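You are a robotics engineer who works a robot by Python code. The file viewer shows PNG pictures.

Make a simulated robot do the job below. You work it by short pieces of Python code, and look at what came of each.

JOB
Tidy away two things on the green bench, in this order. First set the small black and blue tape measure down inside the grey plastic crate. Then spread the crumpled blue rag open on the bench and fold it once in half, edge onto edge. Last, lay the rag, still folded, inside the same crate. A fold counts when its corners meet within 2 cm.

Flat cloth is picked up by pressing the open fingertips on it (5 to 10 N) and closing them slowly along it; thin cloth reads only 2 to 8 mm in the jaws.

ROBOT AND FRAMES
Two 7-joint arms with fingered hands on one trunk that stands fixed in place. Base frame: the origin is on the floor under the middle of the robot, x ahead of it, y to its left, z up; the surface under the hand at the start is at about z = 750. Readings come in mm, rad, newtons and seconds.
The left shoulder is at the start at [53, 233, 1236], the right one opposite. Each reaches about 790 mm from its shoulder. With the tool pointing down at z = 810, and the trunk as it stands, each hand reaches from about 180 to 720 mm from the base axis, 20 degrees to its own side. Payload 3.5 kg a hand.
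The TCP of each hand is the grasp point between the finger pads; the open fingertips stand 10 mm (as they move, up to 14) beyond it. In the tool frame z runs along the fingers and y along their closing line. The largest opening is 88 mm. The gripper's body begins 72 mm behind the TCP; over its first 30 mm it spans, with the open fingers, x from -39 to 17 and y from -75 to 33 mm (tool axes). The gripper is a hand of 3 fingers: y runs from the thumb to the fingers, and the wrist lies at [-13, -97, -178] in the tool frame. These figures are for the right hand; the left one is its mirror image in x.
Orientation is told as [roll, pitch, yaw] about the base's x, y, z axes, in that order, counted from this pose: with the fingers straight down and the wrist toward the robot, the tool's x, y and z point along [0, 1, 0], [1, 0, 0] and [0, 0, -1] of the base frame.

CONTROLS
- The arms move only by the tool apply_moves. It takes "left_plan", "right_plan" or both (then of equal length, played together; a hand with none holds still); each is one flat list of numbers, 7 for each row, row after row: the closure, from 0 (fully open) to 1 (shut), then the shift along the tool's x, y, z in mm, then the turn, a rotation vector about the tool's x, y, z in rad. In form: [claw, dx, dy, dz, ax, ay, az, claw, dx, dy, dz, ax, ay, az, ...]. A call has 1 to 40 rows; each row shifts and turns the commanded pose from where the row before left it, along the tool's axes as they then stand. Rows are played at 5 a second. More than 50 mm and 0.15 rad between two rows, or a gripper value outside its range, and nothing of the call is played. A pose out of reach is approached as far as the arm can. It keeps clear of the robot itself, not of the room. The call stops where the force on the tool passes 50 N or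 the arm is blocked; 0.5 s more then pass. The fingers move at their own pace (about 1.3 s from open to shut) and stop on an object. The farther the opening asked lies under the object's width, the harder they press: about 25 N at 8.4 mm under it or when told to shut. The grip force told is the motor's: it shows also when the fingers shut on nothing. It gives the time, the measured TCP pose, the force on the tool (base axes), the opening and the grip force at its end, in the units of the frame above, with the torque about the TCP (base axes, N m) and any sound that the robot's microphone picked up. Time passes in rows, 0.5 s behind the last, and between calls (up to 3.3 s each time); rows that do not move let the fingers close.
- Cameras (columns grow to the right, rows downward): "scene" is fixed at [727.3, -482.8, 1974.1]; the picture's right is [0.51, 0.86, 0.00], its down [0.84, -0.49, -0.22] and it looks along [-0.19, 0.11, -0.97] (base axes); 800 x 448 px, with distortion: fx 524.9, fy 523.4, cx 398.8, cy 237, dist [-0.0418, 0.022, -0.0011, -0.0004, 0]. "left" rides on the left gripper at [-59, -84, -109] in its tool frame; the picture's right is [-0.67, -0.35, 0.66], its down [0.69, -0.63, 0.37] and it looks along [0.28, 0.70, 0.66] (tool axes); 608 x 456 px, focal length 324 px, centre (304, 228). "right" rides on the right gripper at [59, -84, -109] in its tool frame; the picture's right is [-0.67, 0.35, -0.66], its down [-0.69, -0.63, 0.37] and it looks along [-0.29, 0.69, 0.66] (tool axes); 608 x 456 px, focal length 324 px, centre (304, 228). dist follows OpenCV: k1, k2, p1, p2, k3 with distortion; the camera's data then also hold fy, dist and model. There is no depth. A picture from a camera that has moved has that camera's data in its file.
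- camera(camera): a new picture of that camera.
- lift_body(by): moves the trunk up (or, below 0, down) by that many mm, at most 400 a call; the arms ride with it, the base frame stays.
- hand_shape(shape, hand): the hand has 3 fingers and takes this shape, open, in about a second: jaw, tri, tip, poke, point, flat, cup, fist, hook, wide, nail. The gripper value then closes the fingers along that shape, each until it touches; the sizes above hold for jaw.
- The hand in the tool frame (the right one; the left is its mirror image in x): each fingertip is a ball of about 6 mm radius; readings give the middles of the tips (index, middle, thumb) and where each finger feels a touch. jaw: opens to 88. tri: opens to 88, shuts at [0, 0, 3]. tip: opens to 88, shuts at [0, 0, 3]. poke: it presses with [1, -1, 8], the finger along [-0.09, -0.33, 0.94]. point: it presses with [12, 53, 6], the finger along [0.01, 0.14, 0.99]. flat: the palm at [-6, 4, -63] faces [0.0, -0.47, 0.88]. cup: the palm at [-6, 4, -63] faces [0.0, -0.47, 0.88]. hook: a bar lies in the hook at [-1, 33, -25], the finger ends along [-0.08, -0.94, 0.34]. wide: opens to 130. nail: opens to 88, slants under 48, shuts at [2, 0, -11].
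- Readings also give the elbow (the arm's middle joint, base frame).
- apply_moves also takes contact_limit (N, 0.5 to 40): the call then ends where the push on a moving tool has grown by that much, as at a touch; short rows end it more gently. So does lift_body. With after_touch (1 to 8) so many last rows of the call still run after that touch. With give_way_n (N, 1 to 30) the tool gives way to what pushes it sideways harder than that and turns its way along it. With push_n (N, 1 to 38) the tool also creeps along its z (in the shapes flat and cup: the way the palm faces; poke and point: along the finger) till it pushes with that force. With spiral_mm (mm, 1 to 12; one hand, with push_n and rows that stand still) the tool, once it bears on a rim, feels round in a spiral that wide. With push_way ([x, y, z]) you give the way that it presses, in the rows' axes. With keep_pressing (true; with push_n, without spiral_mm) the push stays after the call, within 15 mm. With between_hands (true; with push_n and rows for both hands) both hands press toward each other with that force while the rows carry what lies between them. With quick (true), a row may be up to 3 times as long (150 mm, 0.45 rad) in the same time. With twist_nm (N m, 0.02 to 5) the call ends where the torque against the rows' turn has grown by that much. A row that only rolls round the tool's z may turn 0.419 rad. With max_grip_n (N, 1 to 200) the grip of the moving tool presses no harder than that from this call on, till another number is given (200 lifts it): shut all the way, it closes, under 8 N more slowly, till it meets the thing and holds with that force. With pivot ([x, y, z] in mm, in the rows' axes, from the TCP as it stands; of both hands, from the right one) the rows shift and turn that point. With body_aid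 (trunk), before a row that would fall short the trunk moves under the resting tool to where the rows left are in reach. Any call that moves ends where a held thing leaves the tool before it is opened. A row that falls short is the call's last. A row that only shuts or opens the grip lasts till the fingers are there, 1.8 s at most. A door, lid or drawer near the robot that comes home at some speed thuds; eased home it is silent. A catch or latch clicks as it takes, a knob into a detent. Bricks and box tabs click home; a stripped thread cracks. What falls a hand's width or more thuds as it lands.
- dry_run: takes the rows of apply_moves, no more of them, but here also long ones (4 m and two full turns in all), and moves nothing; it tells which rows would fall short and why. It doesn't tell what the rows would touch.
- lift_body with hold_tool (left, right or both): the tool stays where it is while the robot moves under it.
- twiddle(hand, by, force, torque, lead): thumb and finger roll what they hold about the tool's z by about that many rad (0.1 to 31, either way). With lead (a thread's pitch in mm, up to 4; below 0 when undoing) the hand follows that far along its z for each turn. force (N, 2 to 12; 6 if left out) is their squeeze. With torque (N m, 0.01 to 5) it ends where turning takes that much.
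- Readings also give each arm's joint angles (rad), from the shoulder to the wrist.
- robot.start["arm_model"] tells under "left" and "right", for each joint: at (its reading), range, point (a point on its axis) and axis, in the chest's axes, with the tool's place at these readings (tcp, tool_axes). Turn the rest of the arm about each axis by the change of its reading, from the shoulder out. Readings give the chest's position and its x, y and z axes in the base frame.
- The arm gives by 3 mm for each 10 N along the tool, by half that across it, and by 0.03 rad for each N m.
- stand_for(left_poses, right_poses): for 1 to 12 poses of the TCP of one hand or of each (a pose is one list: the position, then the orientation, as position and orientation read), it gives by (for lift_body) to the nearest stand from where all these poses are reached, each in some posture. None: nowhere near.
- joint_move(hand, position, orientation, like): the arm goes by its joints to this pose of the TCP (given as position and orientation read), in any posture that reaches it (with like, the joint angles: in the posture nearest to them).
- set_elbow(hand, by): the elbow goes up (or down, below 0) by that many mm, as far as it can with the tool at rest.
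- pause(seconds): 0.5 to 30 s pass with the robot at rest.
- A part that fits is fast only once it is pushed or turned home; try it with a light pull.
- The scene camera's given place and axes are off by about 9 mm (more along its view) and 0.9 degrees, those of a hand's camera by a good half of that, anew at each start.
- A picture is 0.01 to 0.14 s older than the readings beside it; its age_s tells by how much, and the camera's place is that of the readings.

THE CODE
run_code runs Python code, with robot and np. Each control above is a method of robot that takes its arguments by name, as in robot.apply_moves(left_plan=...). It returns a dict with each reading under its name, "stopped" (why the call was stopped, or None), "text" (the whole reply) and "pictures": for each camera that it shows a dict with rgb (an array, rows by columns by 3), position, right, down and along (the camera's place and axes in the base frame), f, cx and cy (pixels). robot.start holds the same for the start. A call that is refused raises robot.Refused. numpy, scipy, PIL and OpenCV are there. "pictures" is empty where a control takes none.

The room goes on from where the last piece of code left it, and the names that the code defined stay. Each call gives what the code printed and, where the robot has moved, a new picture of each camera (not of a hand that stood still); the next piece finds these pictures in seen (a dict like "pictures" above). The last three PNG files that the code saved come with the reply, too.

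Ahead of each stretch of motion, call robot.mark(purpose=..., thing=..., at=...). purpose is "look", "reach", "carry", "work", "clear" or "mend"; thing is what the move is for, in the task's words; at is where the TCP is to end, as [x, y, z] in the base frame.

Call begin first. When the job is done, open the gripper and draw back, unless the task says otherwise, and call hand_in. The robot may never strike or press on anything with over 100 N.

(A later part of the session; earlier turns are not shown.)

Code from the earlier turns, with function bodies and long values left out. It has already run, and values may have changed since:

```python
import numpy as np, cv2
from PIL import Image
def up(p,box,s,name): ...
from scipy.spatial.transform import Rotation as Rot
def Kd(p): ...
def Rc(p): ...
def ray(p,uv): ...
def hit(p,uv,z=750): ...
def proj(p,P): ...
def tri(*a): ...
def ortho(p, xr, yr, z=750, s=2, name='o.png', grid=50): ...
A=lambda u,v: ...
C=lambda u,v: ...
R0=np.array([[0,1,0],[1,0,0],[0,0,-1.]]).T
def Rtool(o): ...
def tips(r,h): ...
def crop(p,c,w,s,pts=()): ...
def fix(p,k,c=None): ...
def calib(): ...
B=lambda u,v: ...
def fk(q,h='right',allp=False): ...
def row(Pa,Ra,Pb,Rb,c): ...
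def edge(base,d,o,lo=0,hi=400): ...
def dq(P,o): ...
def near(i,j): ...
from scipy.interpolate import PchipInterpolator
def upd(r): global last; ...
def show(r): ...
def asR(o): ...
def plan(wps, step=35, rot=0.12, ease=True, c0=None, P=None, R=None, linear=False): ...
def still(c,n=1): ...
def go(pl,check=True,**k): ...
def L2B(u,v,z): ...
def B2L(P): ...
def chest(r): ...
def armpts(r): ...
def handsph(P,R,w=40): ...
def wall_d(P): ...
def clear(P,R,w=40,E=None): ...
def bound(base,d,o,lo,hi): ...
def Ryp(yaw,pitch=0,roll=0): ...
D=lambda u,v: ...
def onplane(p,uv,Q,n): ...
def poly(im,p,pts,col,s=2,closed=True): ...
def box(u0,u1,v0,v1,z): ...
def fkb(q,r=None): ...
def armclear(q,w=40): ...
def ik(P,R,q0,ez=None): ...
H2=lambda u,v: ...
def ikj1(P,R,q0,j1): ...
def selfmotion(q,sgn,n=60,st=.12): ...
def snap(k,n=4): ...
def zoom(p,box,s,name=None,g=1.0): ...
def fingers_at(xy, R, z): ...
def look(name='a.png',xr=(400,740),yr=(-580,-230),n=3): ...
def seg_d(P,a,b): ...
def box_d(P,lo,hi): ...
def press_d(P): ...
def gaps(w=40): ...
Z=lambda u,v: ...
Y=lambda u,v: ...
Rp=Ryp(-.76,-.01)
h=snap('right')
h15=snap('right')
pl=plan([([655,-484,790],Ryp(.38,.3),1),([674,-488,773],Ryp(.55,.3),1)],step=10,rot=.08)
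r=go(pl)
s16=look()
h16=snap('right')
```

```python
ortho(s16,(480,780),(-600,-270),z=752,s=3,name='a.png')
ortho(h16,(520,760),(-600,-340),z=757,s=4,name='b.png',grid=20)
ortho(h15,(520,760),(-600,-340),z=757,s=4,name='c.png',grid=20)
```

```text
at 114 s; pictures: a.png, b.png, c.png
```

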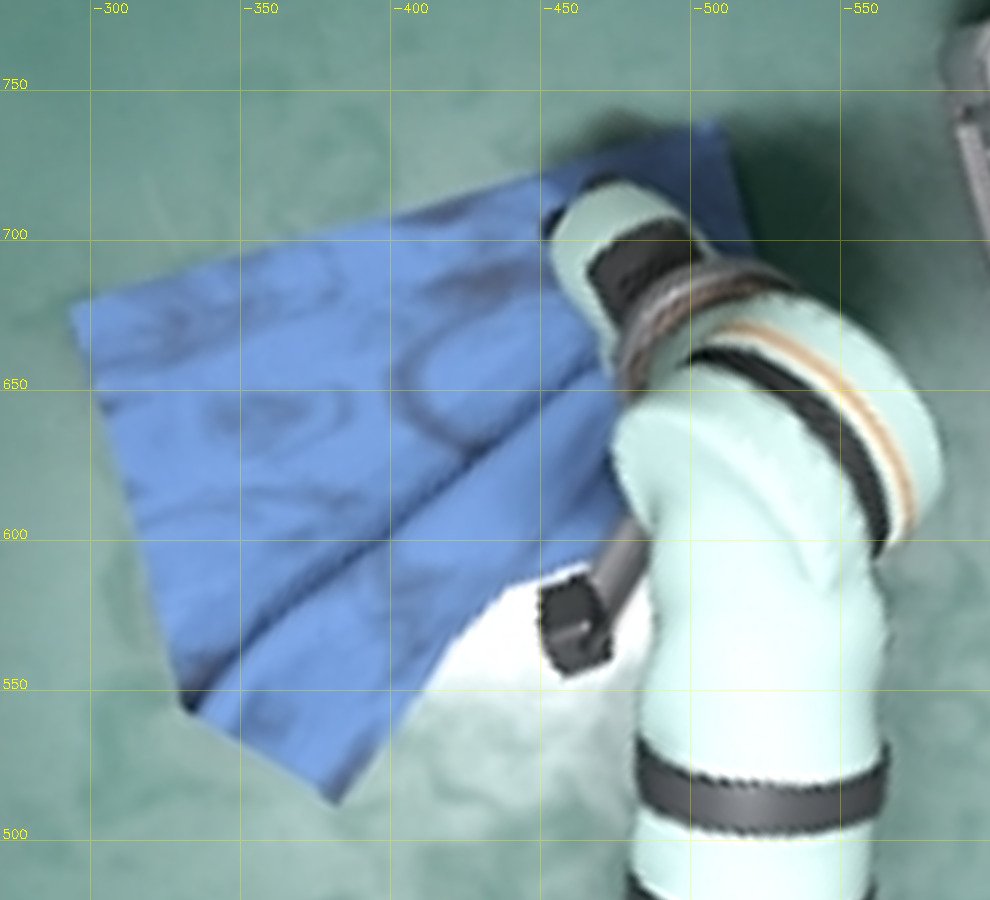

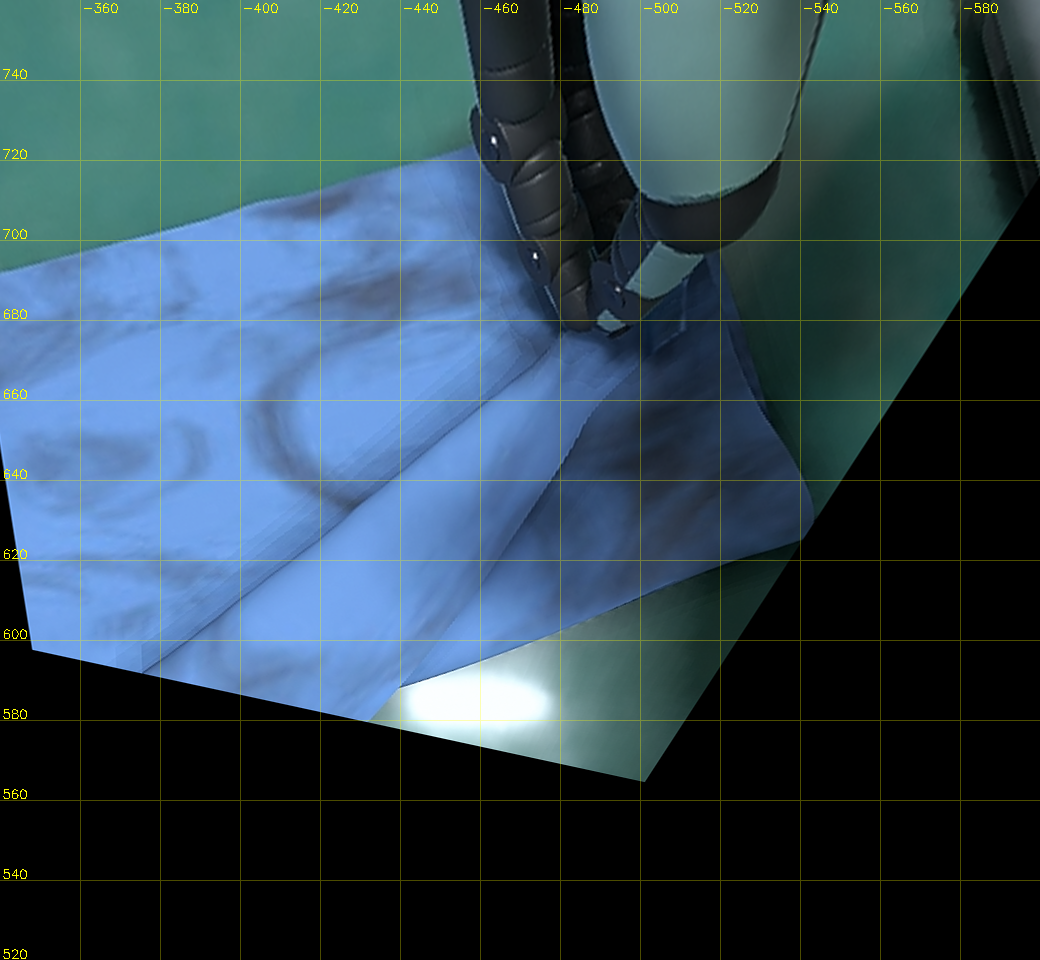

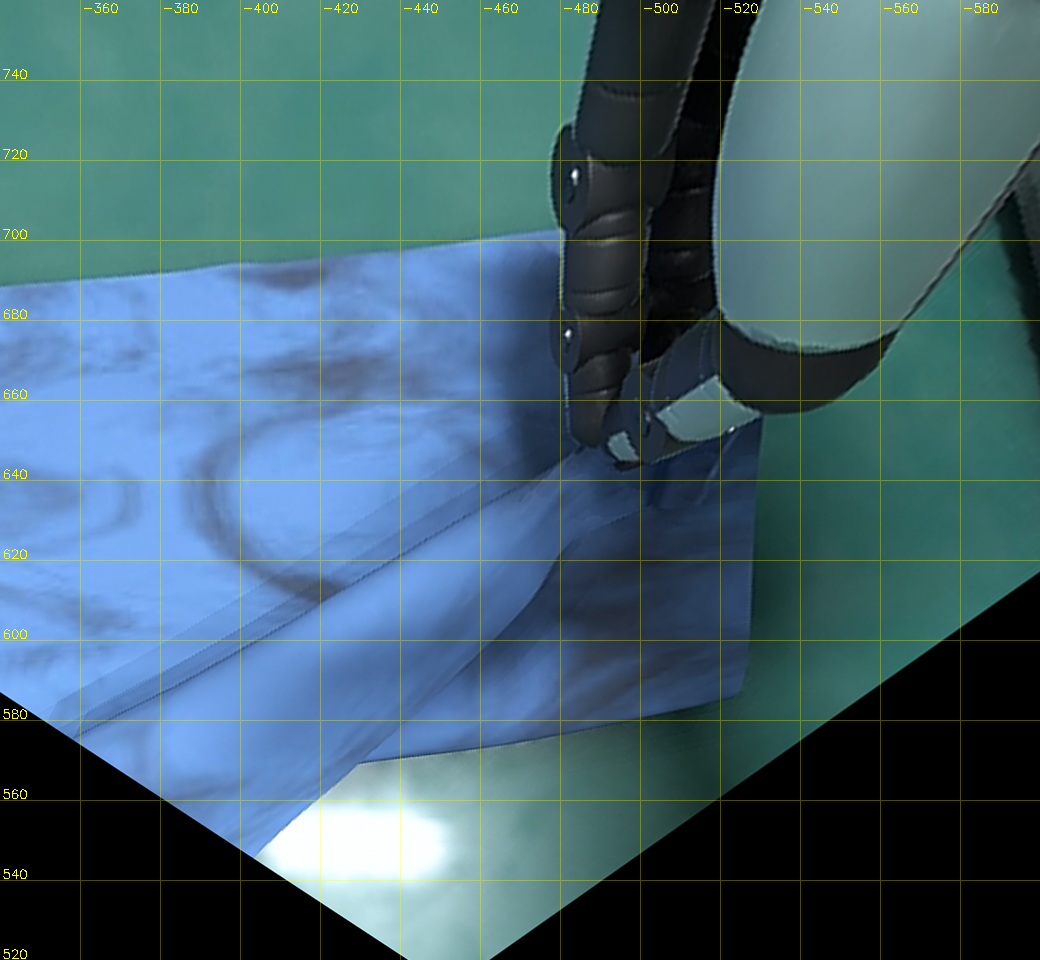

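```python
def ragframe(Bp,Cp):
    Bp=np.array(list(Bp)+[0.]);Cp=np.array(list(Cp)+[0.]);e2=(Cp-Bp)/np.linalg.norm(Cp-Bp);e1=np.array([e2[1],-e2[0],0])
    return (lambda a,b,z:Bp-a*e1+b*e2+[0,0,z]),np.arctan2(e1[1],e1[0])
F,th=ragframe((739,-510),(678,-293))
robot.mark(purpose='mend',thing='blue rag',at=list(F(108,24,852)))
pl=plan([(F(76,33,802),Ryp(th+.2,.22),1),(F(102,27,833),Ryp(th+.03,.1),1),(F(108,24,852),Ryp(th,.08),1)],step=14);print(gaps(5))
r=go(pl)
s17=look(xr=(480,780),yr=(-600,-270));h17=snap('right');ortho(h17,(520,760),(-600,-340),z=755,s=4,name='b.png',grid=20)
```

```text
[47, 46, 43, 43, 43, 46, 50, 53]
t 117.7 stopped None P [628.0, -514.2, 854.9] o [0.003, 0.085, 0.274] F [0.6, 0.1, -0.6] w 5.3 g 14.5 elbow [273.3, -514.7, 960.9]
   right joints allow a turn about the tool's z of: [2.094, -0.873]
at 123 s; pictures: scene, right, a.png, b.png
```

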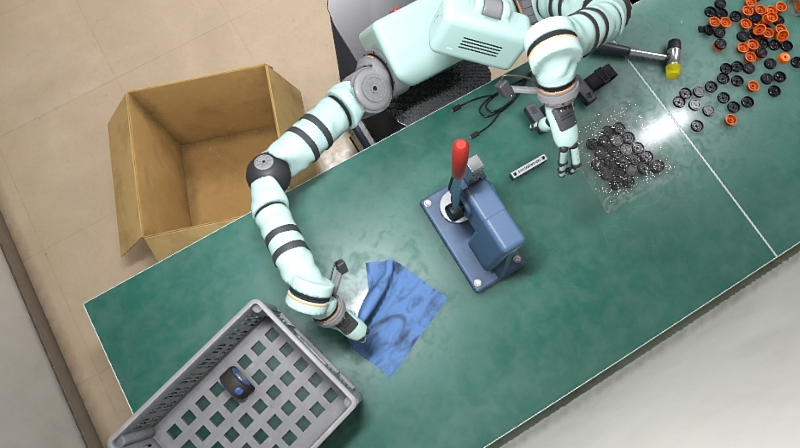

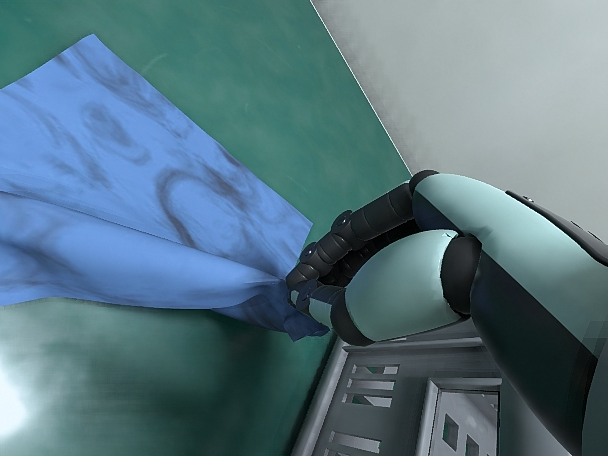

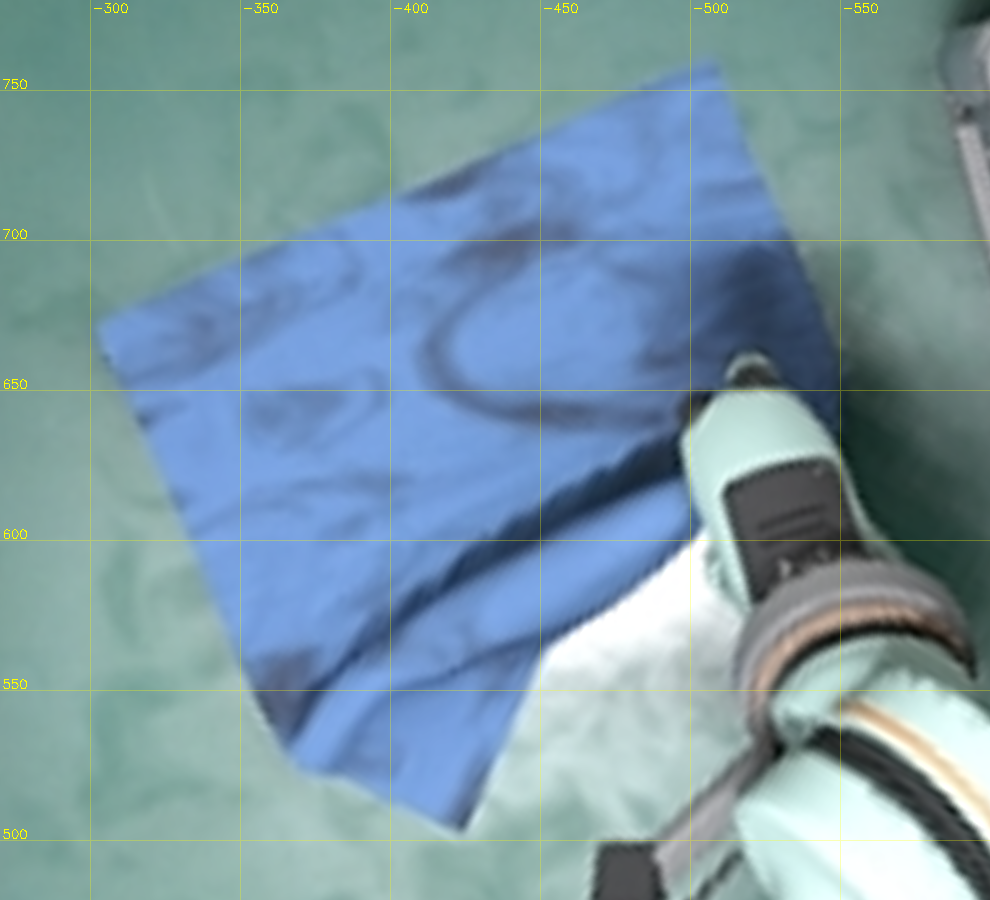

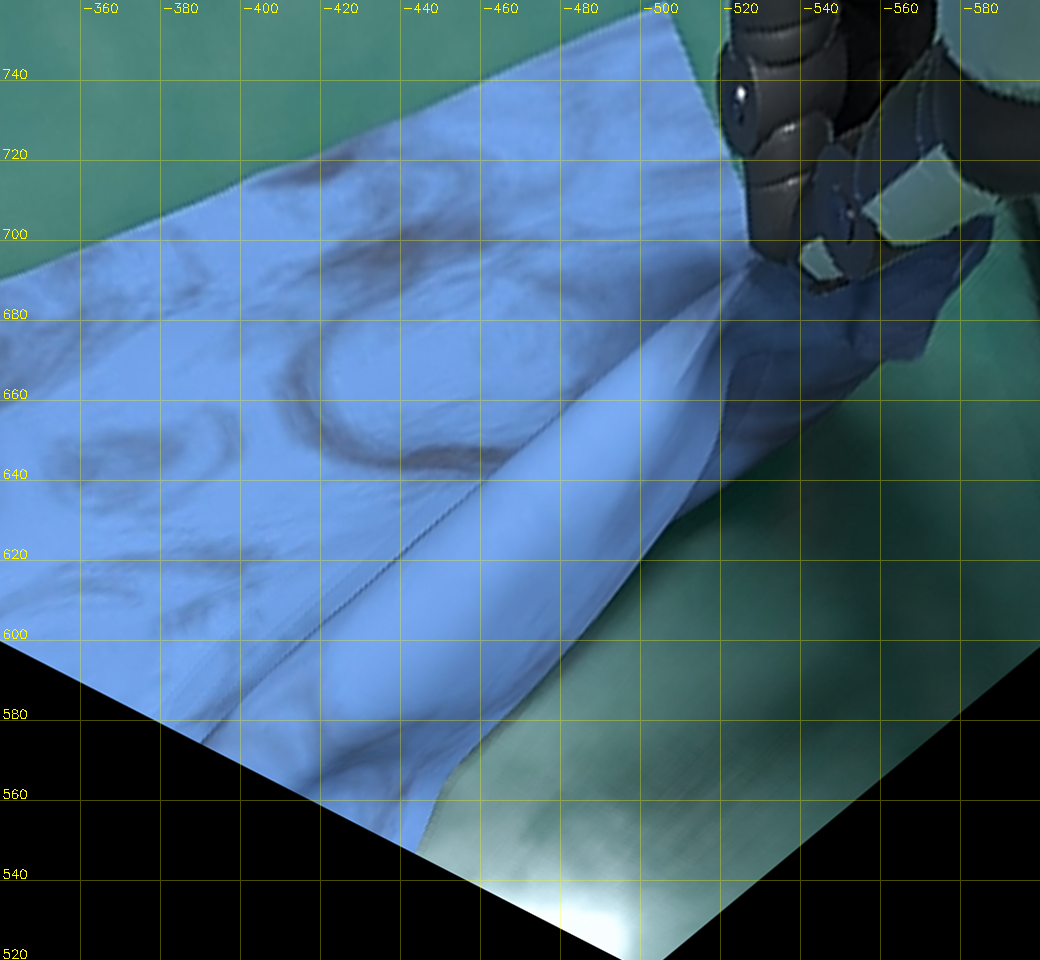

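```python
import datetime
def rpy(R): return list(Rot.from_matrix(R@R0.T).as_euler('xyz'))
for P in ([300,-290,762],[400,-290,762],[480,-290,762],[520,-300,762],[300,-380,762],[400,-380,762]):
    print(P,[(y,pi,robot.stand_for(left_poses=[P+rpy(Ryp(y,pi))])['by']) for y in (-.9,-1.3) for pi in (0,-.3,-.6)])
```

```text
[300, -290, 762] [(-0.9, 0, 100.0), (-0.9, -0.3, 100.0), (-0.9, -0.6, 100.0), (-1.3, 0, 100.0), (-1.3, -0.3, 100.0), (-1.3, -0.6, 100.0)]
[400, -290, 762] [(-0.9, 0, 100.0), (-0.9, -0.3, 100.0), (-0.9, -0.6, 0.0), (-1.3, 0, 0.0), (-1.3, -0.3, 0.0), (-1.3, -0.6, 0.0)]
[480, -290, 762] [(-0.9, 0, 100.0), (-0.9, -0.3, 0.0), (-0.9, -0.6, 0.0), (-1.3, 0, 0.0), (-1.3, -0.3, 0.0), (-1.3, -0.6, 0.0)]
[520, -300, 762] [(-0.9, 0, None), (-0.9, -0.3, 0.0), (-0.9, -0.6, 0.0), (-1.3, 0, None), (-1.3, -0.3, 0.0), (-1.3, -0.6, 0.0)]
[300, -380, 762] [(-0.9, 0, None), (-0.9, -0.3, None), (-0.9, -0.6, None), (-1.3, 0, None), (-1.3, -0.3, None), (-1.3, -0.6, 100.0)]
[400, -380, 762] [(-0.9, 0, None), (-0.9, -0.3, None), (-0.9, -0.6, None), (-1.3, 0, None), (-1.3, -0.3, None), (-1.3, -0.6, 0.0)]
at 140 s; pictures: scene
```

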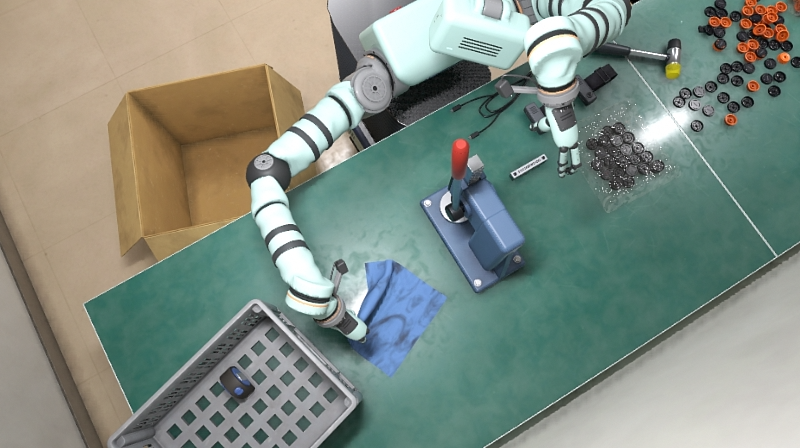

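```python
import time
from scipy.spatial import cKDTree
import scipy.sparse as sp, scipy.sparse.linalg as spl
class Cloth:
    # rough model of my own: projective dynamics, units mm and s, unit mass per node
    def __init__(s,N=19,L=224.,Lg=13.,mu=.27,mc=.4,shear=.02,dt=.002):
        s.N=N;s.h=h=L/(N-1);s.mu=mu;s.mc=mc;s.dt=dt;s.g=9810.;s.th=2.5
        I=np.arange(N*N).reshape(N,N);a,b=np.meshgrid(np.arange(N)*h,np.arange(N)*h,indexing='ij')
        s.uv=np.stack([a.ravel(),b.ravel()],1)   # a from the far edge, b from the right edge
        e1=np.r_[np.c_[I[:-1].ravel(),I[1:].ravel()],np.c_[I[:,:-1].ravel(),I[:,1:].ravel()]]
        e2=np.r_[np.c_[I[:-1,:-1].ravel(),I[1:,1:].ravel()],np.c_[I[1:,:-1].ravel(),I[:-1,1:].ravel()]]
        s.E=np.r_[e1,e2];s.l=np.linalg.norm(s.uv[s.E[:,0]]-s.uv[s.E[:,1]],axis=1)
        k=1.2e6;s.k=np.r_[np.full(len(e1),k),np.full(len(e2),k*shear)]
        n=N*N;m=len(s.E);s.D=sp.csr_matrix((np.r_[np.ones(m),-np.ones(m)],(np.r_[np.arange(m),np.arange(m)],np.r_[s.E[:,0],s.E[:,1]])),shape=(m,n))
        def op(cols,w): 
            m=cols[0].size;return sp.csr_matrix((np.concatenate([np.full(m,x) for x in w]),(np.tile(np.arange(m),len(w)),np.concatenate([c.ravel() for c in cols]))),shape=(m,n))
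        Bx=op([I[:-2],I[1:-1],I[2:]],[1,-2,1]);By=op([I[:,:-2],I[:,1:-1],I[:,2:]],[1,-2,1]);Bt=op([I[:-1,:-1],I[1:,:-1],I[:-1,1:],I[1:,1:]],[1,-1,-1,1])
        s.Kb=(s.g*Lg**3/h**4)*(Bx.T@Bx+By.T@By+1.0*Bt.T@Bt)
        s.K=(s.Kb+s.D.T@sp.diags(s.k)@s.D).tocsr();s.DtK=(s.D.T@sp.diags(s.k)).tocsr()
        s.T=np.r_[np.c_[I[:-1,:-1].ravel(),I[1:,:-1].ravel(),I[1:,1:].ravel()],np.c_[I[:-1,:-1].ravel(),I[1:,1:].ravel(),I[:-1,1:].ravel()]]
        s.tuv=s.uv[s.T].mean(1);s.x=np.c_[-s.uv[:,0],s.uv[:,1],np.zeros(n)];s.v=np.zeros((n,3));s.pin=None;s.c=0;s.pairs=None;s.fac()
    def fac(s):
        n=s.N**2;s.w=np.zeros(n)
        if s.pin is not None: s.w[s.pin[0]]=3e6
        s.Ai=np.linalg.inv((sp.eye(n)/s.dt**2+s.K+sp.diags(s.w)).toarray()).astype('f8')
import os;print(os.cpu_count())
import shutil;print(shutil.which('gcc'),shutil.which('cc'))
```

```text
2
None None
at 140 s; pictures: none, as the robot has not moved
```

```python
import copy
def cross(a,b): return np.stack([a[:,1]*b[:,2]-a[:,2]*b[:,1],a[:,2]*b[:,0]-a[:,0]*b[:,2],a[:,0]*b[:,1]-a[:,1]*b[:,0]],1)
def dot(a,b): return np.einsum('ij,ij->i',a,b)
def findpairs(s):
    x=s.x;c=x[s.T].mean(1);m=cKDTree(x).sparse_distance_matrix(cKDTree(c),s.h*.75+5,output_type='ndarray')
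    i,j=m['i'],m['j'];k=np.linalg.norm(s.uv[i]-s.tuv[j],axis=1)>s.h*1.45;i,j=i[k],j[k]
    T=s.T[j];nn=cross(x[T[:,1]]-x[T[:,0]],x[T[:,2]]-x[T[:,0]]);sg=np.sign(dot(x[i]-x[T[:,0]],nn)+1e-9)
    key=i*10000+j
    if s.pairs is not None and len(s.keep[0]) and len(key):
        o=np.argsort(s.keep[0]);ks=s.keep[0][o];p=np.clip(np.searchsorted(ks,key),0,len(ks)-1);f=ks[p]==key;sg[f]=s.keep[1][o][p[f]]
    s.pairs=(i,T,sg,key);s.keep=(key[:0],sg[:0])
def step(s,pinpos=None):
    dt=s.dt;x=s.x;n=len(x)
    if not hasattr(s,'fc'): s.fc=np.zeros((n,3));s.ft=np.zeros((n,3))
    y=x+dt*s.v*(1-1.5*dt);y[:,2]-=dt*dt*s.g;y+=dt*s.ft
    rhs=y/dt**2
    if s.pin is not None: rhs[s.pin[0]]+=3e6*pinpos
    q=x+dt*s.v;qp=q
    for it in range(5):
        d=s.D@q;d*=(s.l/np.sqrt(dot(d,d)))[:,None];qn=s.Ai@(rhs+s.DtK@d)
        q=qn if it in (0,4) else qn+.6*(q-qp)*1.0;qp=qn if it==0 else qp2
        qp2=qn
    v=(qn-x)/dt-s.ft
    if s.c%4==0: findpairs(s)
    s.c+=1
    i,T,sg,key=s.pairs;act=0
    if len(i):
        a=x[T[:,0]];u=x[T[:,1]]-a;w=x[T[:,2]]-a;nn=cross(u,w);A2=dot(nn,nn);p=x[i]-a
        b2=dot(cross(u,p),nn)/A2;b1=dot(cross(p,w),nn)/A2;nn=nn*(sg/np.sqrt(A2))[:,None];dd=dot(p,nn)
        ins=(b1>-.08)&(b2>-.08)&(b1+b2<1.08);s.keep=(key[ins&(dd>-2.5)],sg[ins&(dd>-2.5)])
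        k=ins&(dd<s.th+1.2)&(dd>-2.5);act=k.sum()
        if act:
            W=np.c_[np.ones(act),-(1-b1-b2)[k],-b1[k],-b2[k]];J=sp.csr_matrix((W.ravel(),np.c_[i[k],T[k]].ravel(),np.arange(act+1)*4),shape=(act,n));Jt=J.T.tocsr()
            Ja=abs(J);wm=1/(Ja@(Ja.T@np.ones(act)))*1.6;nn=nn[k];gap=dd[k]-s.th;bias=np.where(gap>0,gap,gap*.1)/dt;lam=np.zeros((act,3))
    def table(v):
        f=np.zeros((n,3));ln=np.maximum(-(v[:,2]+x[:,2]/dt),0);f[:,2]=ln;vt=np.sqrt(v[:,0]**2+v[:,1]**2)+1e-9;f[:,:2]=-v[:,:2]*np.minimum(1,s.mu*ln/vt)[:,None];return f
    v0=v;ft=table(v0);v=v0+ft
    if act:
        for it in range(6):
            r=J@v;l=lam-wm[:,None]*(r+bias[:,None]*nn);ln=dot(l,nn);lt=l-ln[:,None]*nn;ln=np.maximum(ln,0)
            lam=ln[:,None]*nn+lt*np.minimum(1,s.mc*ln/(np.sqrt(dot(lt,lt))+1e-9))[:,None]
            v1=v0+Jt@lam;ft=table(v1);v=v1+ft
    s.ft=(v-v0)*.8
    s.v=v;s.x=x+dt*v
def step_(s,pinpos=None):
    dt=s.dt;x=s.x
    return step(s,pinpos)
src_fix=True
def node(s,a,b): return int(np.argmin(np.linalg.norm(s.uv-[a,b],axis=1)))
def grab(s,a,b): s.pin=([node(s,a,b)],);s.fac()
def drop(s): s.pin=None;s.fac()
def run(s,pts,speed=80,rest=.2):
    if s.pin is not None and len(pts):
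        Ps=np.vstack([s.x[s.pin[0][0]],pts]);T=np.r_[0,np.cumsum(np.linalg.norm(np.diff(Ps,axis=0),axis=1)+1e-3)];f=PchipInterpolator(T,Ps)
        n=int(T[-1]/speed/s.dt)+1
        for t in np.linspace(0,1,n): step(s,f(T[-1]*(t-np.sin(2*np.pi*t)/(2*np.pi)*.7)))
    pp=None if s.pin is None else s.x[s.pin[0][0]].copy() if not len(pts) else np.array(pts[-1],float)
    for k in range(int(rest/s.dt)): step(s,pp)
def corners(s): N=s.N;return dict(B=s.x[0],C=s.x[N-1],A=s.x[N*(N-1)],D=s.x[-1])
def render(s,ctr=None,sc=1.3,W=420):
    im=np.full((W,W,3),(70,130,110),'u1');x=s.x;c=x[:,:2].mean(0) if ctr is None else np.array(ctr)
    P=np.c_[W/2-(x[:,1]-c[1])*sc,W/2-(x[:,0]-c[0])*sc];nn=cross(x[s.T[:,1]]-x[s.T[:,0]],x[s.T[:,2]]-x[s.T[:,0]]);nn/=np.linalg.norm(nn,axis=1)[:,None]
    for t in np.argsort(x[s.T][:,:,2].mean(1)):
        up=nn[t,2]<0;nz=nn[t]*np.sign(nn[t,2]);sh=.35+.65*max(0,nz@np.array([.35,.25,.9]))
        cv2.fillConvexPoly(im,P[s.T[t]].round().astype(np.int32),tuple(float(v*sh) for v in ((110,160,255) if up else (255,190,120))))
    for k,i in zip('BCAD',(0,s.N-1,s.N*(s.N-1),-1)): cv2.putText(im,k,(int(P[i,0]),int(P[i,1])),0,.5,(255,0,0),2);cv2.circle(im,(int(P[i,0]),int(P[i,1])),2,(255,0,0),-1)
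    return im
import inspect
def step(s,pinpos=None,_old=None):
    dt=s.dt;x=s.x;n=len(x)
    if not hasattr(s,'ft'): s.ft=np.zeros((n,3))
    y=x+dt*s.v*(1-1.5*dt);y[:,2]-=dt*dt*s.g;y+=dt*s.ft
    rhs=y/dt**2
    if s.pin is not None: rhs[s.pin[0]]+=3e6*pinpos
    q=x+dt*s.v
    for it in range(4):
        d=s.D@q;d*=(s.l/np.sqrt(dot(d,d)))[:,None];q=s.Ai@(rhs+s.DtK@d)
    v=(q-x)/dt-s.ft
    if s.c%4==0: findpairs(s)
    s.c+=1
    i,T,sg,key=s.pairs;act=0
    if len(i):
        a=x[T[:,0]];u=x[T[:,1]]-a;w=x[T[:,2]]-a;nn=cross(u,w);A2=dot(nn,nn);p=x[i]-a
        b2=dot(cross(u,p),nn)/A2;b1=dot(cross(p,w),nn)/A2;nn=nn*(sg/np.sqrt(A2))[:,None];dd=dot(p,nn)
        ins=(b1>-.08)&(b2>-.08)&(b1+b2<1.08);s.keep=(key[ins&(dd>-2.5)],sg[ins&(dd>-2.5)])
        k=ins&(dd<s.th+1.2)&(dd>-2.5);act=k.sum()
        if act:
            W=np.c_[np.ones(act),-(1-b1-b2)[k],-b1[k],-b2[k]];J=sp.csr_matrix((W.ravel(),np.c_[i[k],T[k]].ravel(),np.arange(act+1)*4),shape=(act,n));Jt=J.T
            idx=np.c_[i[k],T[k]];Wa=abs(W);wm=1.6/(Wa*np.bincount(idx.ravel(),Wa.ravel(),n)[idx]).sum(1);nn=nn[k];gap=dd[k]-s.th;bias=np.where(gap>0,gap,gap*.1)/dt;lam=np.zeros((act,3))
    def table(v):
        f=np.zeros((n,3));ln=np.maximum(-(v[:,2]+x[:,2]/dt),0);f[:,2]=ln;vt=np.sqrt(v[:,0]**2+v[:,1]**2)+1e-9;f[:,:2]=-v[:,:2]*np.minimum(1,s.mu*ln/vt)[:,None];return f
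    v0=v;v=v0+table(v0)
    if act:
        for it in range(6):
            r=J@v;l=lam-wm[:,None]*(r+bias[:,None]*nn);ln=dot(l,nn);lt=l-ln[:,None]*nn;ln=np.maximum(ln,0)
            lam=ln[:,None]*nn+lt*np.minimum(1,s.mc*ln/(np.sqrt(dot(lt,lt))+1e-9))[:,None]
            v1=v0+Jt@lam;v=v1+table(v1)
    s.ft=(v-v0)*.9
    s.v=v;s.x=x+dt*v
def place(s,Bp,Cp):
    F,_=ragframe(Bp,Cp);s.x=np.array([F(a,b,0) for a,b in s.uv])
def replay(**k):
    s=Cloth(dt=.001,**k);place(s,(685,-508),(693,-284));grab(s,199,25);out=[];ims=[]
    for pts in ([(503,-470,38),(540,-473,70),(585,-477,76),(627,-479,53)],[(655,-484,36),(673.6,-488.6,17)],[(657,-499,48),(633,-512,79),(628,-514,101)]):
        run(s,np.array(pts,float),speed=130,rest=.15);c=corners(s);out.append({k:c[k][:2].round().tolist() for k in 'BCD'});ims.append(render(s,(620,-420)))
    return s,out,ims
t=time.time();s1,o,ims=replay(Lg=13,mu=.27,mc=.4);print(time.time()-t)
for x in o: print(x)
print('seen: B(706,-509) C(682,-286) D(488,-354) | B(739,-510) C(678,-293) D(512,-382) | B(760,-508) C(673,-302) D(503,-424)')
Image.fromarray(np.hstack(ims)).save('a.png')
```

```text
8.043146133422852
{'B': [701.0, -505.0], 'C': [683.0, -282.0], 'D': [482.0, -355.0]}
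{'B': [709.0, -505.0], 'C': [682.0, -282.0], 'D': [514.0, -372.0]}
{'B': [743.0, -511.0], 'C': [674.0, -298.0], 'D': [502.0, -426.0]}
seen: B(706,-509) C(682,-286) D(488,-354) | B(739,-510) C(678,-293) D(512,-382) | B(760,-508) C(673,-302) D(503,-424)
at 140 s; pictures: a.png
```

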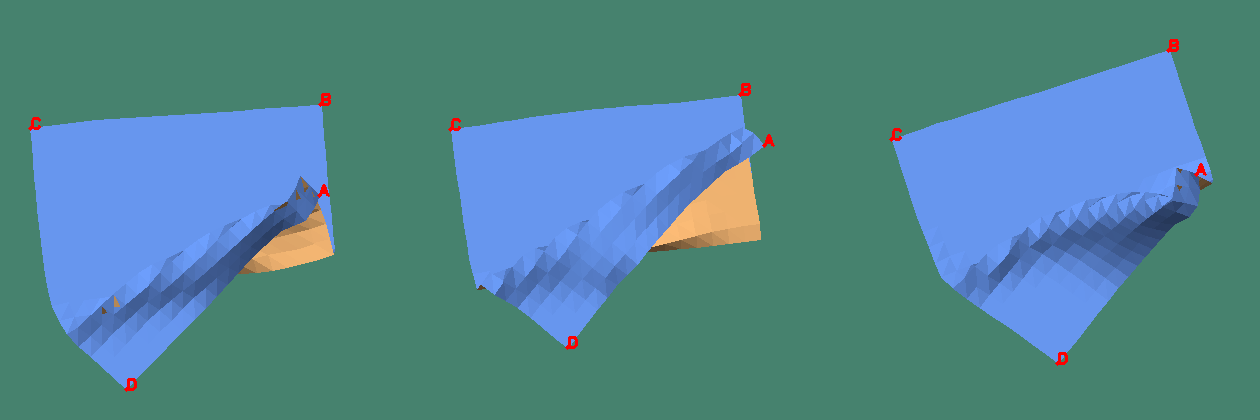

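```python
obs=np.array([[[706,-509],[682,-286],[488,-354]],[[739,-510],[678,-293],[512,-382]],[[760,-508],[673,-302],[503,-424]]])
RES={}
t=time.time()
for k in [dict(Lg=13,mu=.27,mc=.8),dict(Lg=17,mu=.27,mc=.4),dict(Lg=17,mu=.27,mc=.8),dict(Lg=13,mu=.18,mc=.5),dict(Lg=21,mu=.27,mc=.4),dict(Lg=17,mu=.27,mc=.4,shear=.2)]:
    s,o,ims=replay(**k);e=np.array([[x[c] for c in 'BCD'] for x in o])-obs;RES[str(k)]=(s,ims)
    print(k,round(float(np.sqrt((e**2).mean())),1),e.astype(int).tolist(),round(time.time()-t))
Image.fromarray(np.vstack([np.hstack(RES[k][1]) for k in list(RES)[1:5]])[::1]).resize((945,1260)).save('a.png')
```

```text
{'Lg': 13, 'mu': 0.27, 'mc': 0.8} 8.1 [[[-5, 4], [1, 4], [-6, -1]], [[-27, 4], [4, 9], [-1, 9]], [[-8, 0], [-3, 2], [-5, -8]]] 7
{'Lg': 17, 'mu': 0.27, 'mc': 0.4} 11.9 [[[12, 9], [-4, 7], [-10, -11]], [[-7, 16], [-1, 16], [-13, -12]], [[2, 24], [-12, 19], [-8, -5]]] 13
{'Lg': 17, 'mu': 0.27, 'mc': 0.8} 11.3 [[[12, 9], [-4, 7], [-10, -11]], [[-7, 16], [-1, 16], [-11, -6]], [[-1, 23], [-11, 19], [-7, -3]]] 19
{'Lg': 13, 'mu': 0.18, 'mc': 0.5} 23.2 [[[42, 22], [-13, 9], [-20, -18]], [[30, 35], [-13, 16], [-18, -21]], [[22, 40], [-19, 18], [-18, -7]]] 26
{'Lg': 21, 'mu': 0.27, 'mc': 0.4} 37.0 [[[57, 34], [-17, 13], [-22, -23]], [[41, 49], [-19, 20], [37, 49]], [[21, 43], [-20, 21], [55, 63]]] 32
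{'Lg': 17, 'mu': 0.27, 'mc': 0.4, 'shear': 0.2} 38.6 [[[56, 32], [-21, 10], [-26, -24]], [[36, 43], [-21, 16], [46, 55]], [[18, 30], [-22, 8], [72, 70]]] 39
at 140 s; pictures: a.png
```

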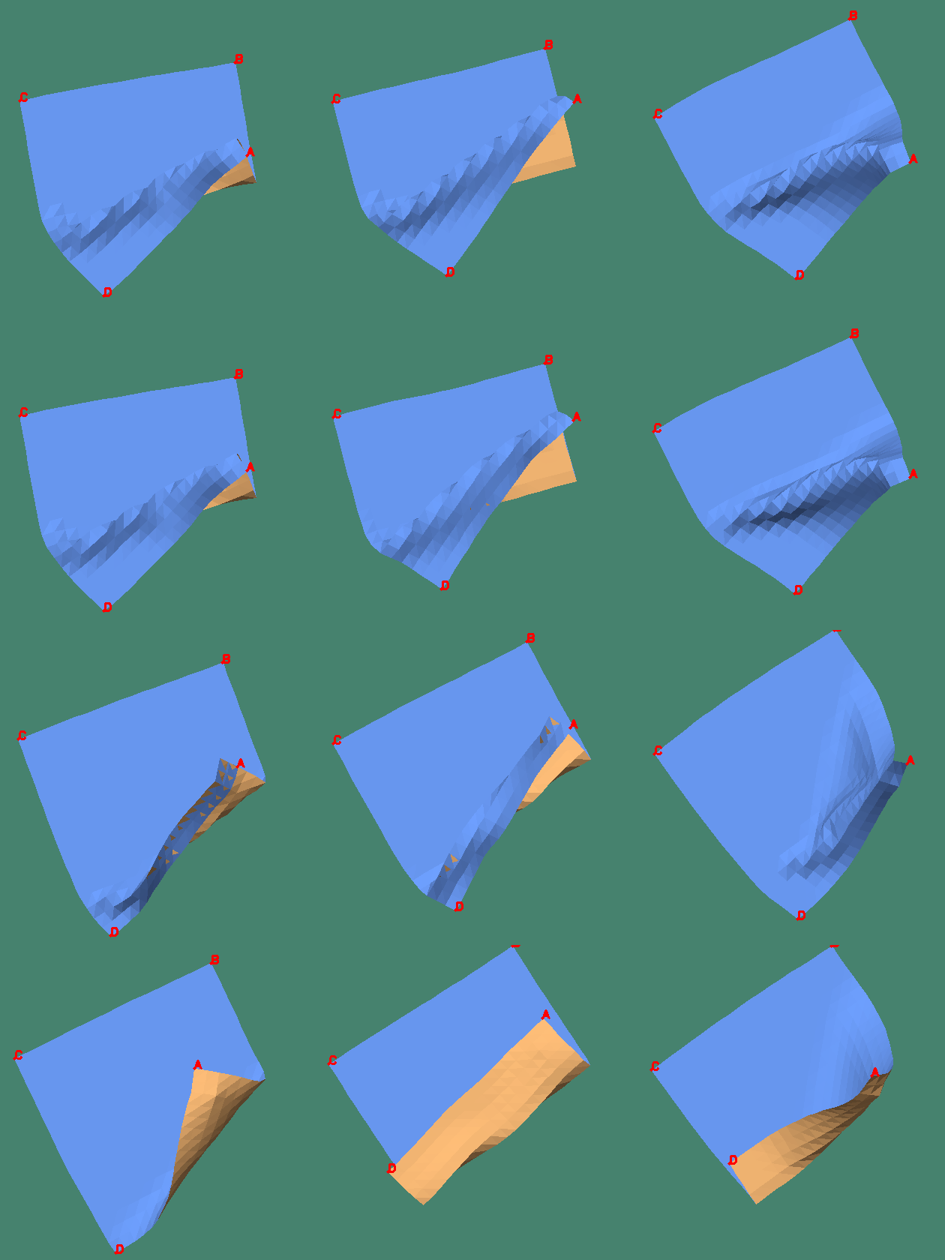

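```python
def frame(s): return ragframe(s.x[0,:2],s.x[s.N-1,:2])[0]
def inframe(s,P):
    Bp=s.x[0];e2=s.x[s.N-1]-Bp;e2=e2*[1,1,0]/np.linalg.norm(e2[:2]);e1=np.array([e2[1],-e2[0],0]);d=P-Bp;return np.array([-d@e1,d@e2,P[2]])
def errs(s):
    c=corners(s);return 'A',inframe(s,c['A']).round().tolist(),'D',(inframe(s,c['D'])-[0,224,0]).round().tolist(),'B',c['B'][:2].round().tolist(),'C',c['C'][:2].round().tolist()
def goto(s,pts,speed=130,rest=.1): F=frame(s);run(s,np.array([F(*p) for p in pts]),speed,rest)
BASE={}
for nm,k in dict(n=dict(Lg=14.5,mu=.27,mc=.8),so=dict(Lg=13,mu=.27,mc=.5),st=dict(Lg=16,mu=.27,mc=1.)).items():
    s,o,_=replay(**k);BASE[nm]=s;print(nm,(np.array([[x[c] for c in 'BCD'] for x in o])-obs).astype(int).tolist())
rows_=[]
for nm,pts,spd in [('slow',[(70,40,58),(28,30,14)],130),('quick',[(60,35,62),(25,25,14)],420),('quick over',[(55,35,66),(10,22,16)],420)]:
    s=copy.deepcopy(BASE['n']);ims=[]
    goto(s,pts,spd,.3);print(nm,'pin',inframe(s,s.x[s.pin[0][0]]).round());ims.append(render(s,(650,-420)))
    drop(s);run(s,[],rest=.4);print(' released',errs(s));ims.append(render(s,(650,-420)))
    grab(s,205,205);p=inframe(s,s.x[s.pin[0][0]]);goto(s,[((p[0]+112)/2+10,p[1]+15,55),(108,195,98)]);goto(s,[(62,203,58),(22,205,14)]);print(' pin',inframe(s,s.x[s.pin[0][0]]).round())
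    drop(s);run(s,[],rest=.4);print(' end',errs(s));ims.append(render(s,(650,-420)));rows_.append(np.hstack(ims))
Image.fromarray(np.vstack(rows_)).save('a.png')
```

```text
n [[[-3, 4], [1, 5], [-6, -4]], [[-29, 5], [4, 11], [-4, 4]], [[-9, 3], [-4, 6], [-5, -7]]]
so [[[-5, 4], [1, 4], [-6, -1]], [[-30, 5], [4, 11], [1, 10]], [[-16, -3], [0, 4], [-2, -4]]]
st [[[1, 6], [0, 5], [-8, -5]], [[-21, 8], [3, 12], [-7, 1]], [[-1, 16], [-7, 14], [-7, -2]]]
slow pin [31. 30. 14.]
 released ('A', [34.0, -10.0, 9.0], 'D', [196.0, -81.0, 0.0], 'B', [754.0, -503.0], 'C', [669.0, -296.0])
 pin [ 26. 204.  14.]
 end ('A', [127.0, 30.0, 0.0], 'D', [46.0, 15.0, 3.0], 'B', [744.0, -503.0], 'C', [677.0, -289.0])
quick pin [30. 25. 14.]
 released ('A', [30.0, -11.0, 15.0], 'D', [193.0, -83.0, 0.0], 'B', [756.0, -502.0], 'C', [669.0, -296.0])
 pin [ 26. 205.  14.]
 end ('A', [100.0, 19.0, 5.0], 'D', [49.0, 12.0, 2.0], 'B', [744.0, -498.0], 'C', [672.0, -287.0])
quick over pin [21. 22. 16.]
 released ('A', [7.0, 1.0, 18.0], 'D', [185.0, -91.0, 0.0], 'B', [762.0, -499.0], 'C', [668.0, -295.0])
 pin [ 26. 204.  14.]
 end ('A', [97.0, 20.0, 2.0], 'D', [50.0, 13.0, 2.0], 'B', [750.0, -495.0], 'C', [670.0, -286.0])
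at 140 s; pictures: a.png
```

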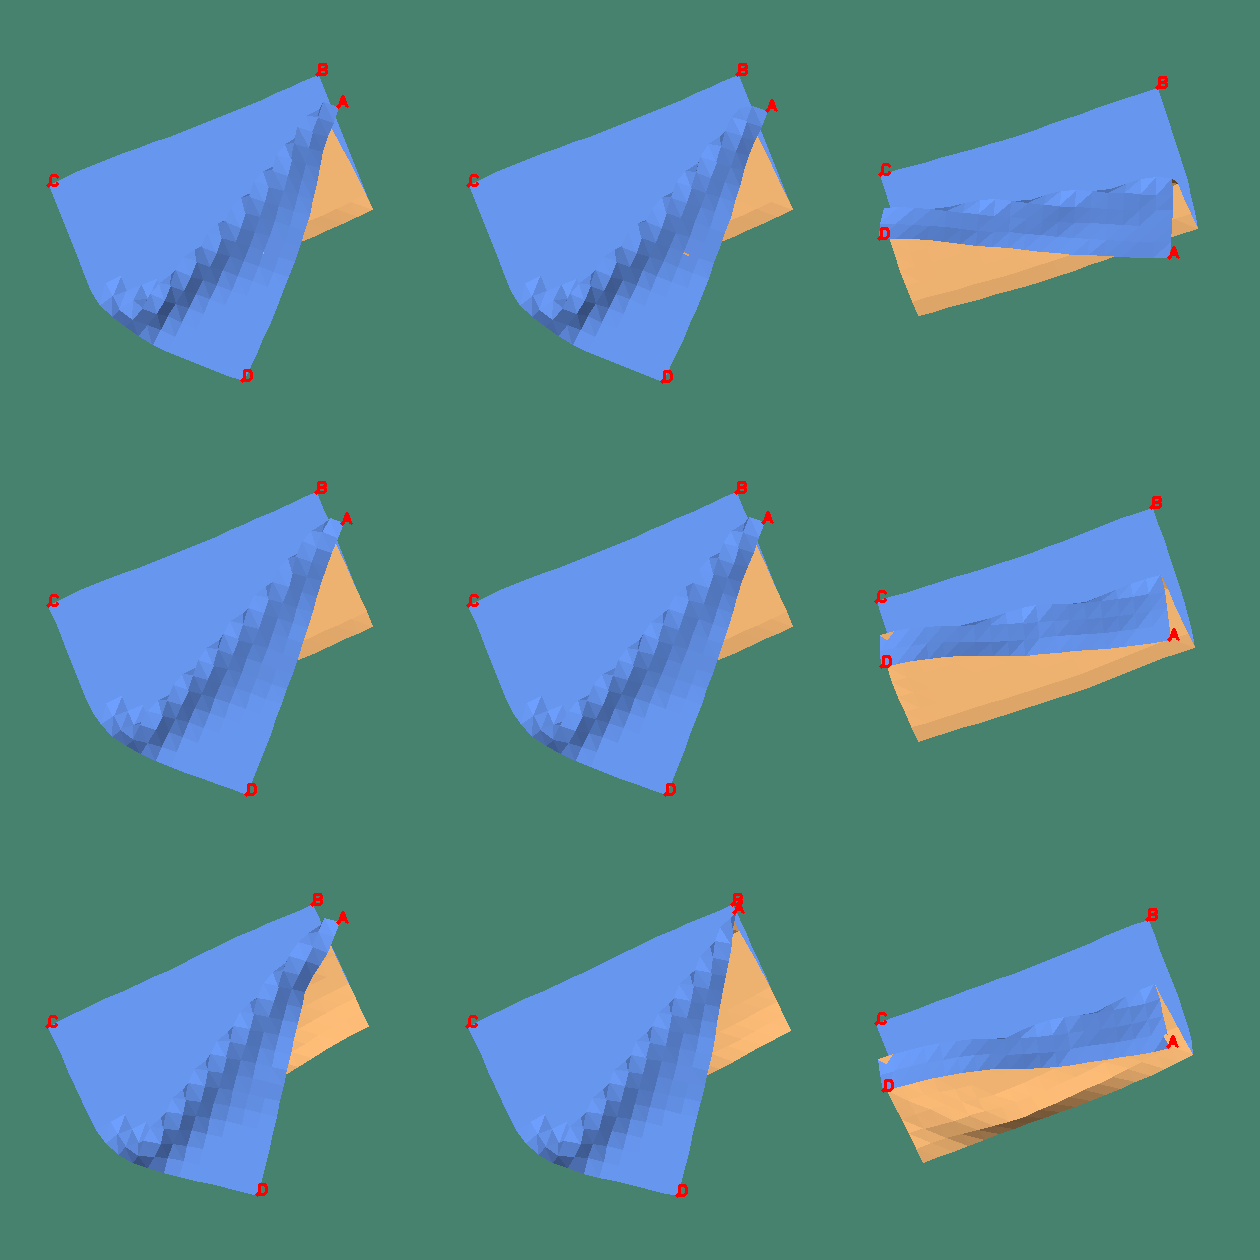

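```python
def grab2(s,ab1,ab2):
    i,j=node(s,*ab1),node(s,*ab2);s.pin=([i,j],);s.fac();s.plen=np.linalg.norm(s.uv[i]-s.uv[j])
def run2(s,pts,dirs,speed=130,rest=.1,F=None):
    # pts: places of the held node; dirs: (heading, elevation) of the sheet, from body to held end, in the rag's frame
    if F is None: F=frame(s)
    e1=F(-1,0,0)-F(0,0,0);e2=F(0,1,0)-F(0,0,0);i,j=s.pin[0]
    vec=lambda h,e:np.cos(e)*(np.cos(h)*e1+np.sin(h)*e2)+[0,0,np.sin(e)]
    Ps=np.vstack([s.x[i]]+[F(*p) for p in pts]);Ds=np.vstack([(s.x[i]-s.x[j])/s.plen]+[vec(*d) for d in dirs])
    T=np.r_[0,np.cumsum(np.linalg.norm(np.diff(Ps,axis=0),axis=1)+10*np.linalg.norm(np.diff(Ds,axis=0),axis=1)+1e-3)];f=PchipInterpolator(T,Ps);g=PchipInterpolator(T,Ds)
    n=int(T[-1]/speed/s.dt)+1
    for t in list(np.linspace(0,1,n))+[1]*int(rest/s.dt):
        u=T[-1]*(t-np.sin(2*np.pi*t)/(2*np.pi)*.7);p=f(u);d=g(u);d/=np.linalg.norm(d);step(s,np.array([p,p-d*s.plen]))
PAR=dict(n=dict(Lg=14.5,mu=.27,mc=.8),so=dict(Lg=13,mu=.27,mc=.5),st=dict(Lg=16,mu=.27,mc=1.))
def fresh(k):
    s=Cloth(dt=.001,**PAR[k]);place(s,(690,-500),(690,-276));return s
rows_=[]
for H,spd,el in [(100,130,.6),(125,130,.3),(100,450,.3)]:
    s=fresh('n');grab2(s,(212,112),(199,112));F=frame(s);ims=[]
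    run2(s,[(205,112,16)],[(np.pi,1.5)],F=F)
    if spd<200:
        run2(s,[(165,112,H*.6),(112,112,H)],[(np.pi,1.57),(0,1.2)],spd,F=F);ims.append(render(s,(620,-390)))
        run2(s,[(58,112,H*.62),(14,112,16)],[(0,el),(0,el)],spd,F=F)
    else:
        run2(s,[(175,112,H*.7),(112,112,H),(50,112,H*.7),(14,112,16)],[(np.pi,1.57),(0,1.2),(0,el),(0,el)],spd,F=F);ims.append(render(s,(620,-390)))
    ims.append(render(s,(620,-390)));drop(s);run(s,[],rest=.4);ims.append(render(s,(620,-390)));rows_.append(np.hstack(ims));print(H,spd,errs(s))
Image.fromarray(np.vstack(rows_)).save('a.png')
rows_=[]
for k in ('n','so','st'):
    s=copy.deepcopy(BASE[k]);ims=[]
    goto(s,[(62,35,60),(18,22,14)],250,.3);drop(s);run(s,[],rest=.4);print(k,' released',errs(s));ims.append(render(s,(650,-420)))
    grab2(s,(212,212),(199,199));F=frame(s);p=inframe(s,s.x[s.pin[0][0]]);A_=inframe(s,corners(s)['A']);q=np.array([14,212,14.])
    mid=(p+q)/2;rad=np.linalg.norm((p-q)[:2])/2;hd=np.arctan2(q[1]-p[1],p[0]-q[0])
    pts=[mid+(p-q)/2*np.cos(t)+[0,0,rad*.95*np.sin(t)] for t in (.3,.9,1.57,2.3,np.pi)]
    run2(s,pts[:3],[(hd+np.pi,1.5),(hd,1.5),(hd,1.2)],F=F);ims.append(render(s,(650,-420)))
    run2(s,pts[3:],[(hd,.8),(.7,.7)],F=F);print(' pin',inframe(s,s.x[s.pin[0][0]]).round())
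    drop(s);run(s,[],rest=.4);print(' end',errs(s));ims.append(render(s,(650,-420)));rows_.append(np.hstack(ims))
Image.fromarray(np.vstack(rows_)).save('b.png')
```

```text
100 130 ('A', [134.0, 112.0, -0.0], 'D', [136.0, -111.0, 3.0], 'B', [709.0, -500.0], 'C', [709.0, -276.0])
125 130 ('A', [109.0, 125.0, 5.0], 'D', [111.0, -123.0, 2.0], 'B', [688.0, -500.0], 'C', [688.0, -276.0])
100 450 ('A', [58.0, 59.0, 5.0], 'D', [33.0, -37.0, 19.0], 'B', [691.0, -500.0], 'C', [691.0, -276.0])
n  released ('A', [29.0, -10.0, 14.0], 'D', [193.0, -83.0, 0.0], 'B', [760.0, -500.0], 'C', [668.0, -295.0])
 pin [ 18. 206.  14.]
 end ('A', [100.0, 11.0, 3.0], 'D', [49.0, 6.0, 5.0], 'B', [756.0, -495.0], 'C', [670.0, -289.0])
so  released ('A', [48.0, -3.0, 0.0], 'D', [189.0, -84.0, 0.0], 'B', [753.0, -507.0], 'C', [673.0, -298.0])
 pin [ 17. 212.  14.]
 end ('A', [132.0, 39.0, 0.0], 'D', [21.0, 8.0, 11.0], 'B', [752.0, -507.0], 'C', [675.0, -296.0])
st  released ('A', [30.0, -4.0, 19.0], 'D', [191.0, -79.0, 0.0], 'B', [772.0, -487.0], 'C', [668.0, -289.0])
 pin [ 17. 212.  14.]
 end ('A', [1.0, 5.0, 2.0], 'D', [1.0, 4.0, 1.0], 'B', [771.0, -488.0], 'C', [670.0, -288.0])
at 140 s; pictures: a.png, b.png
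```

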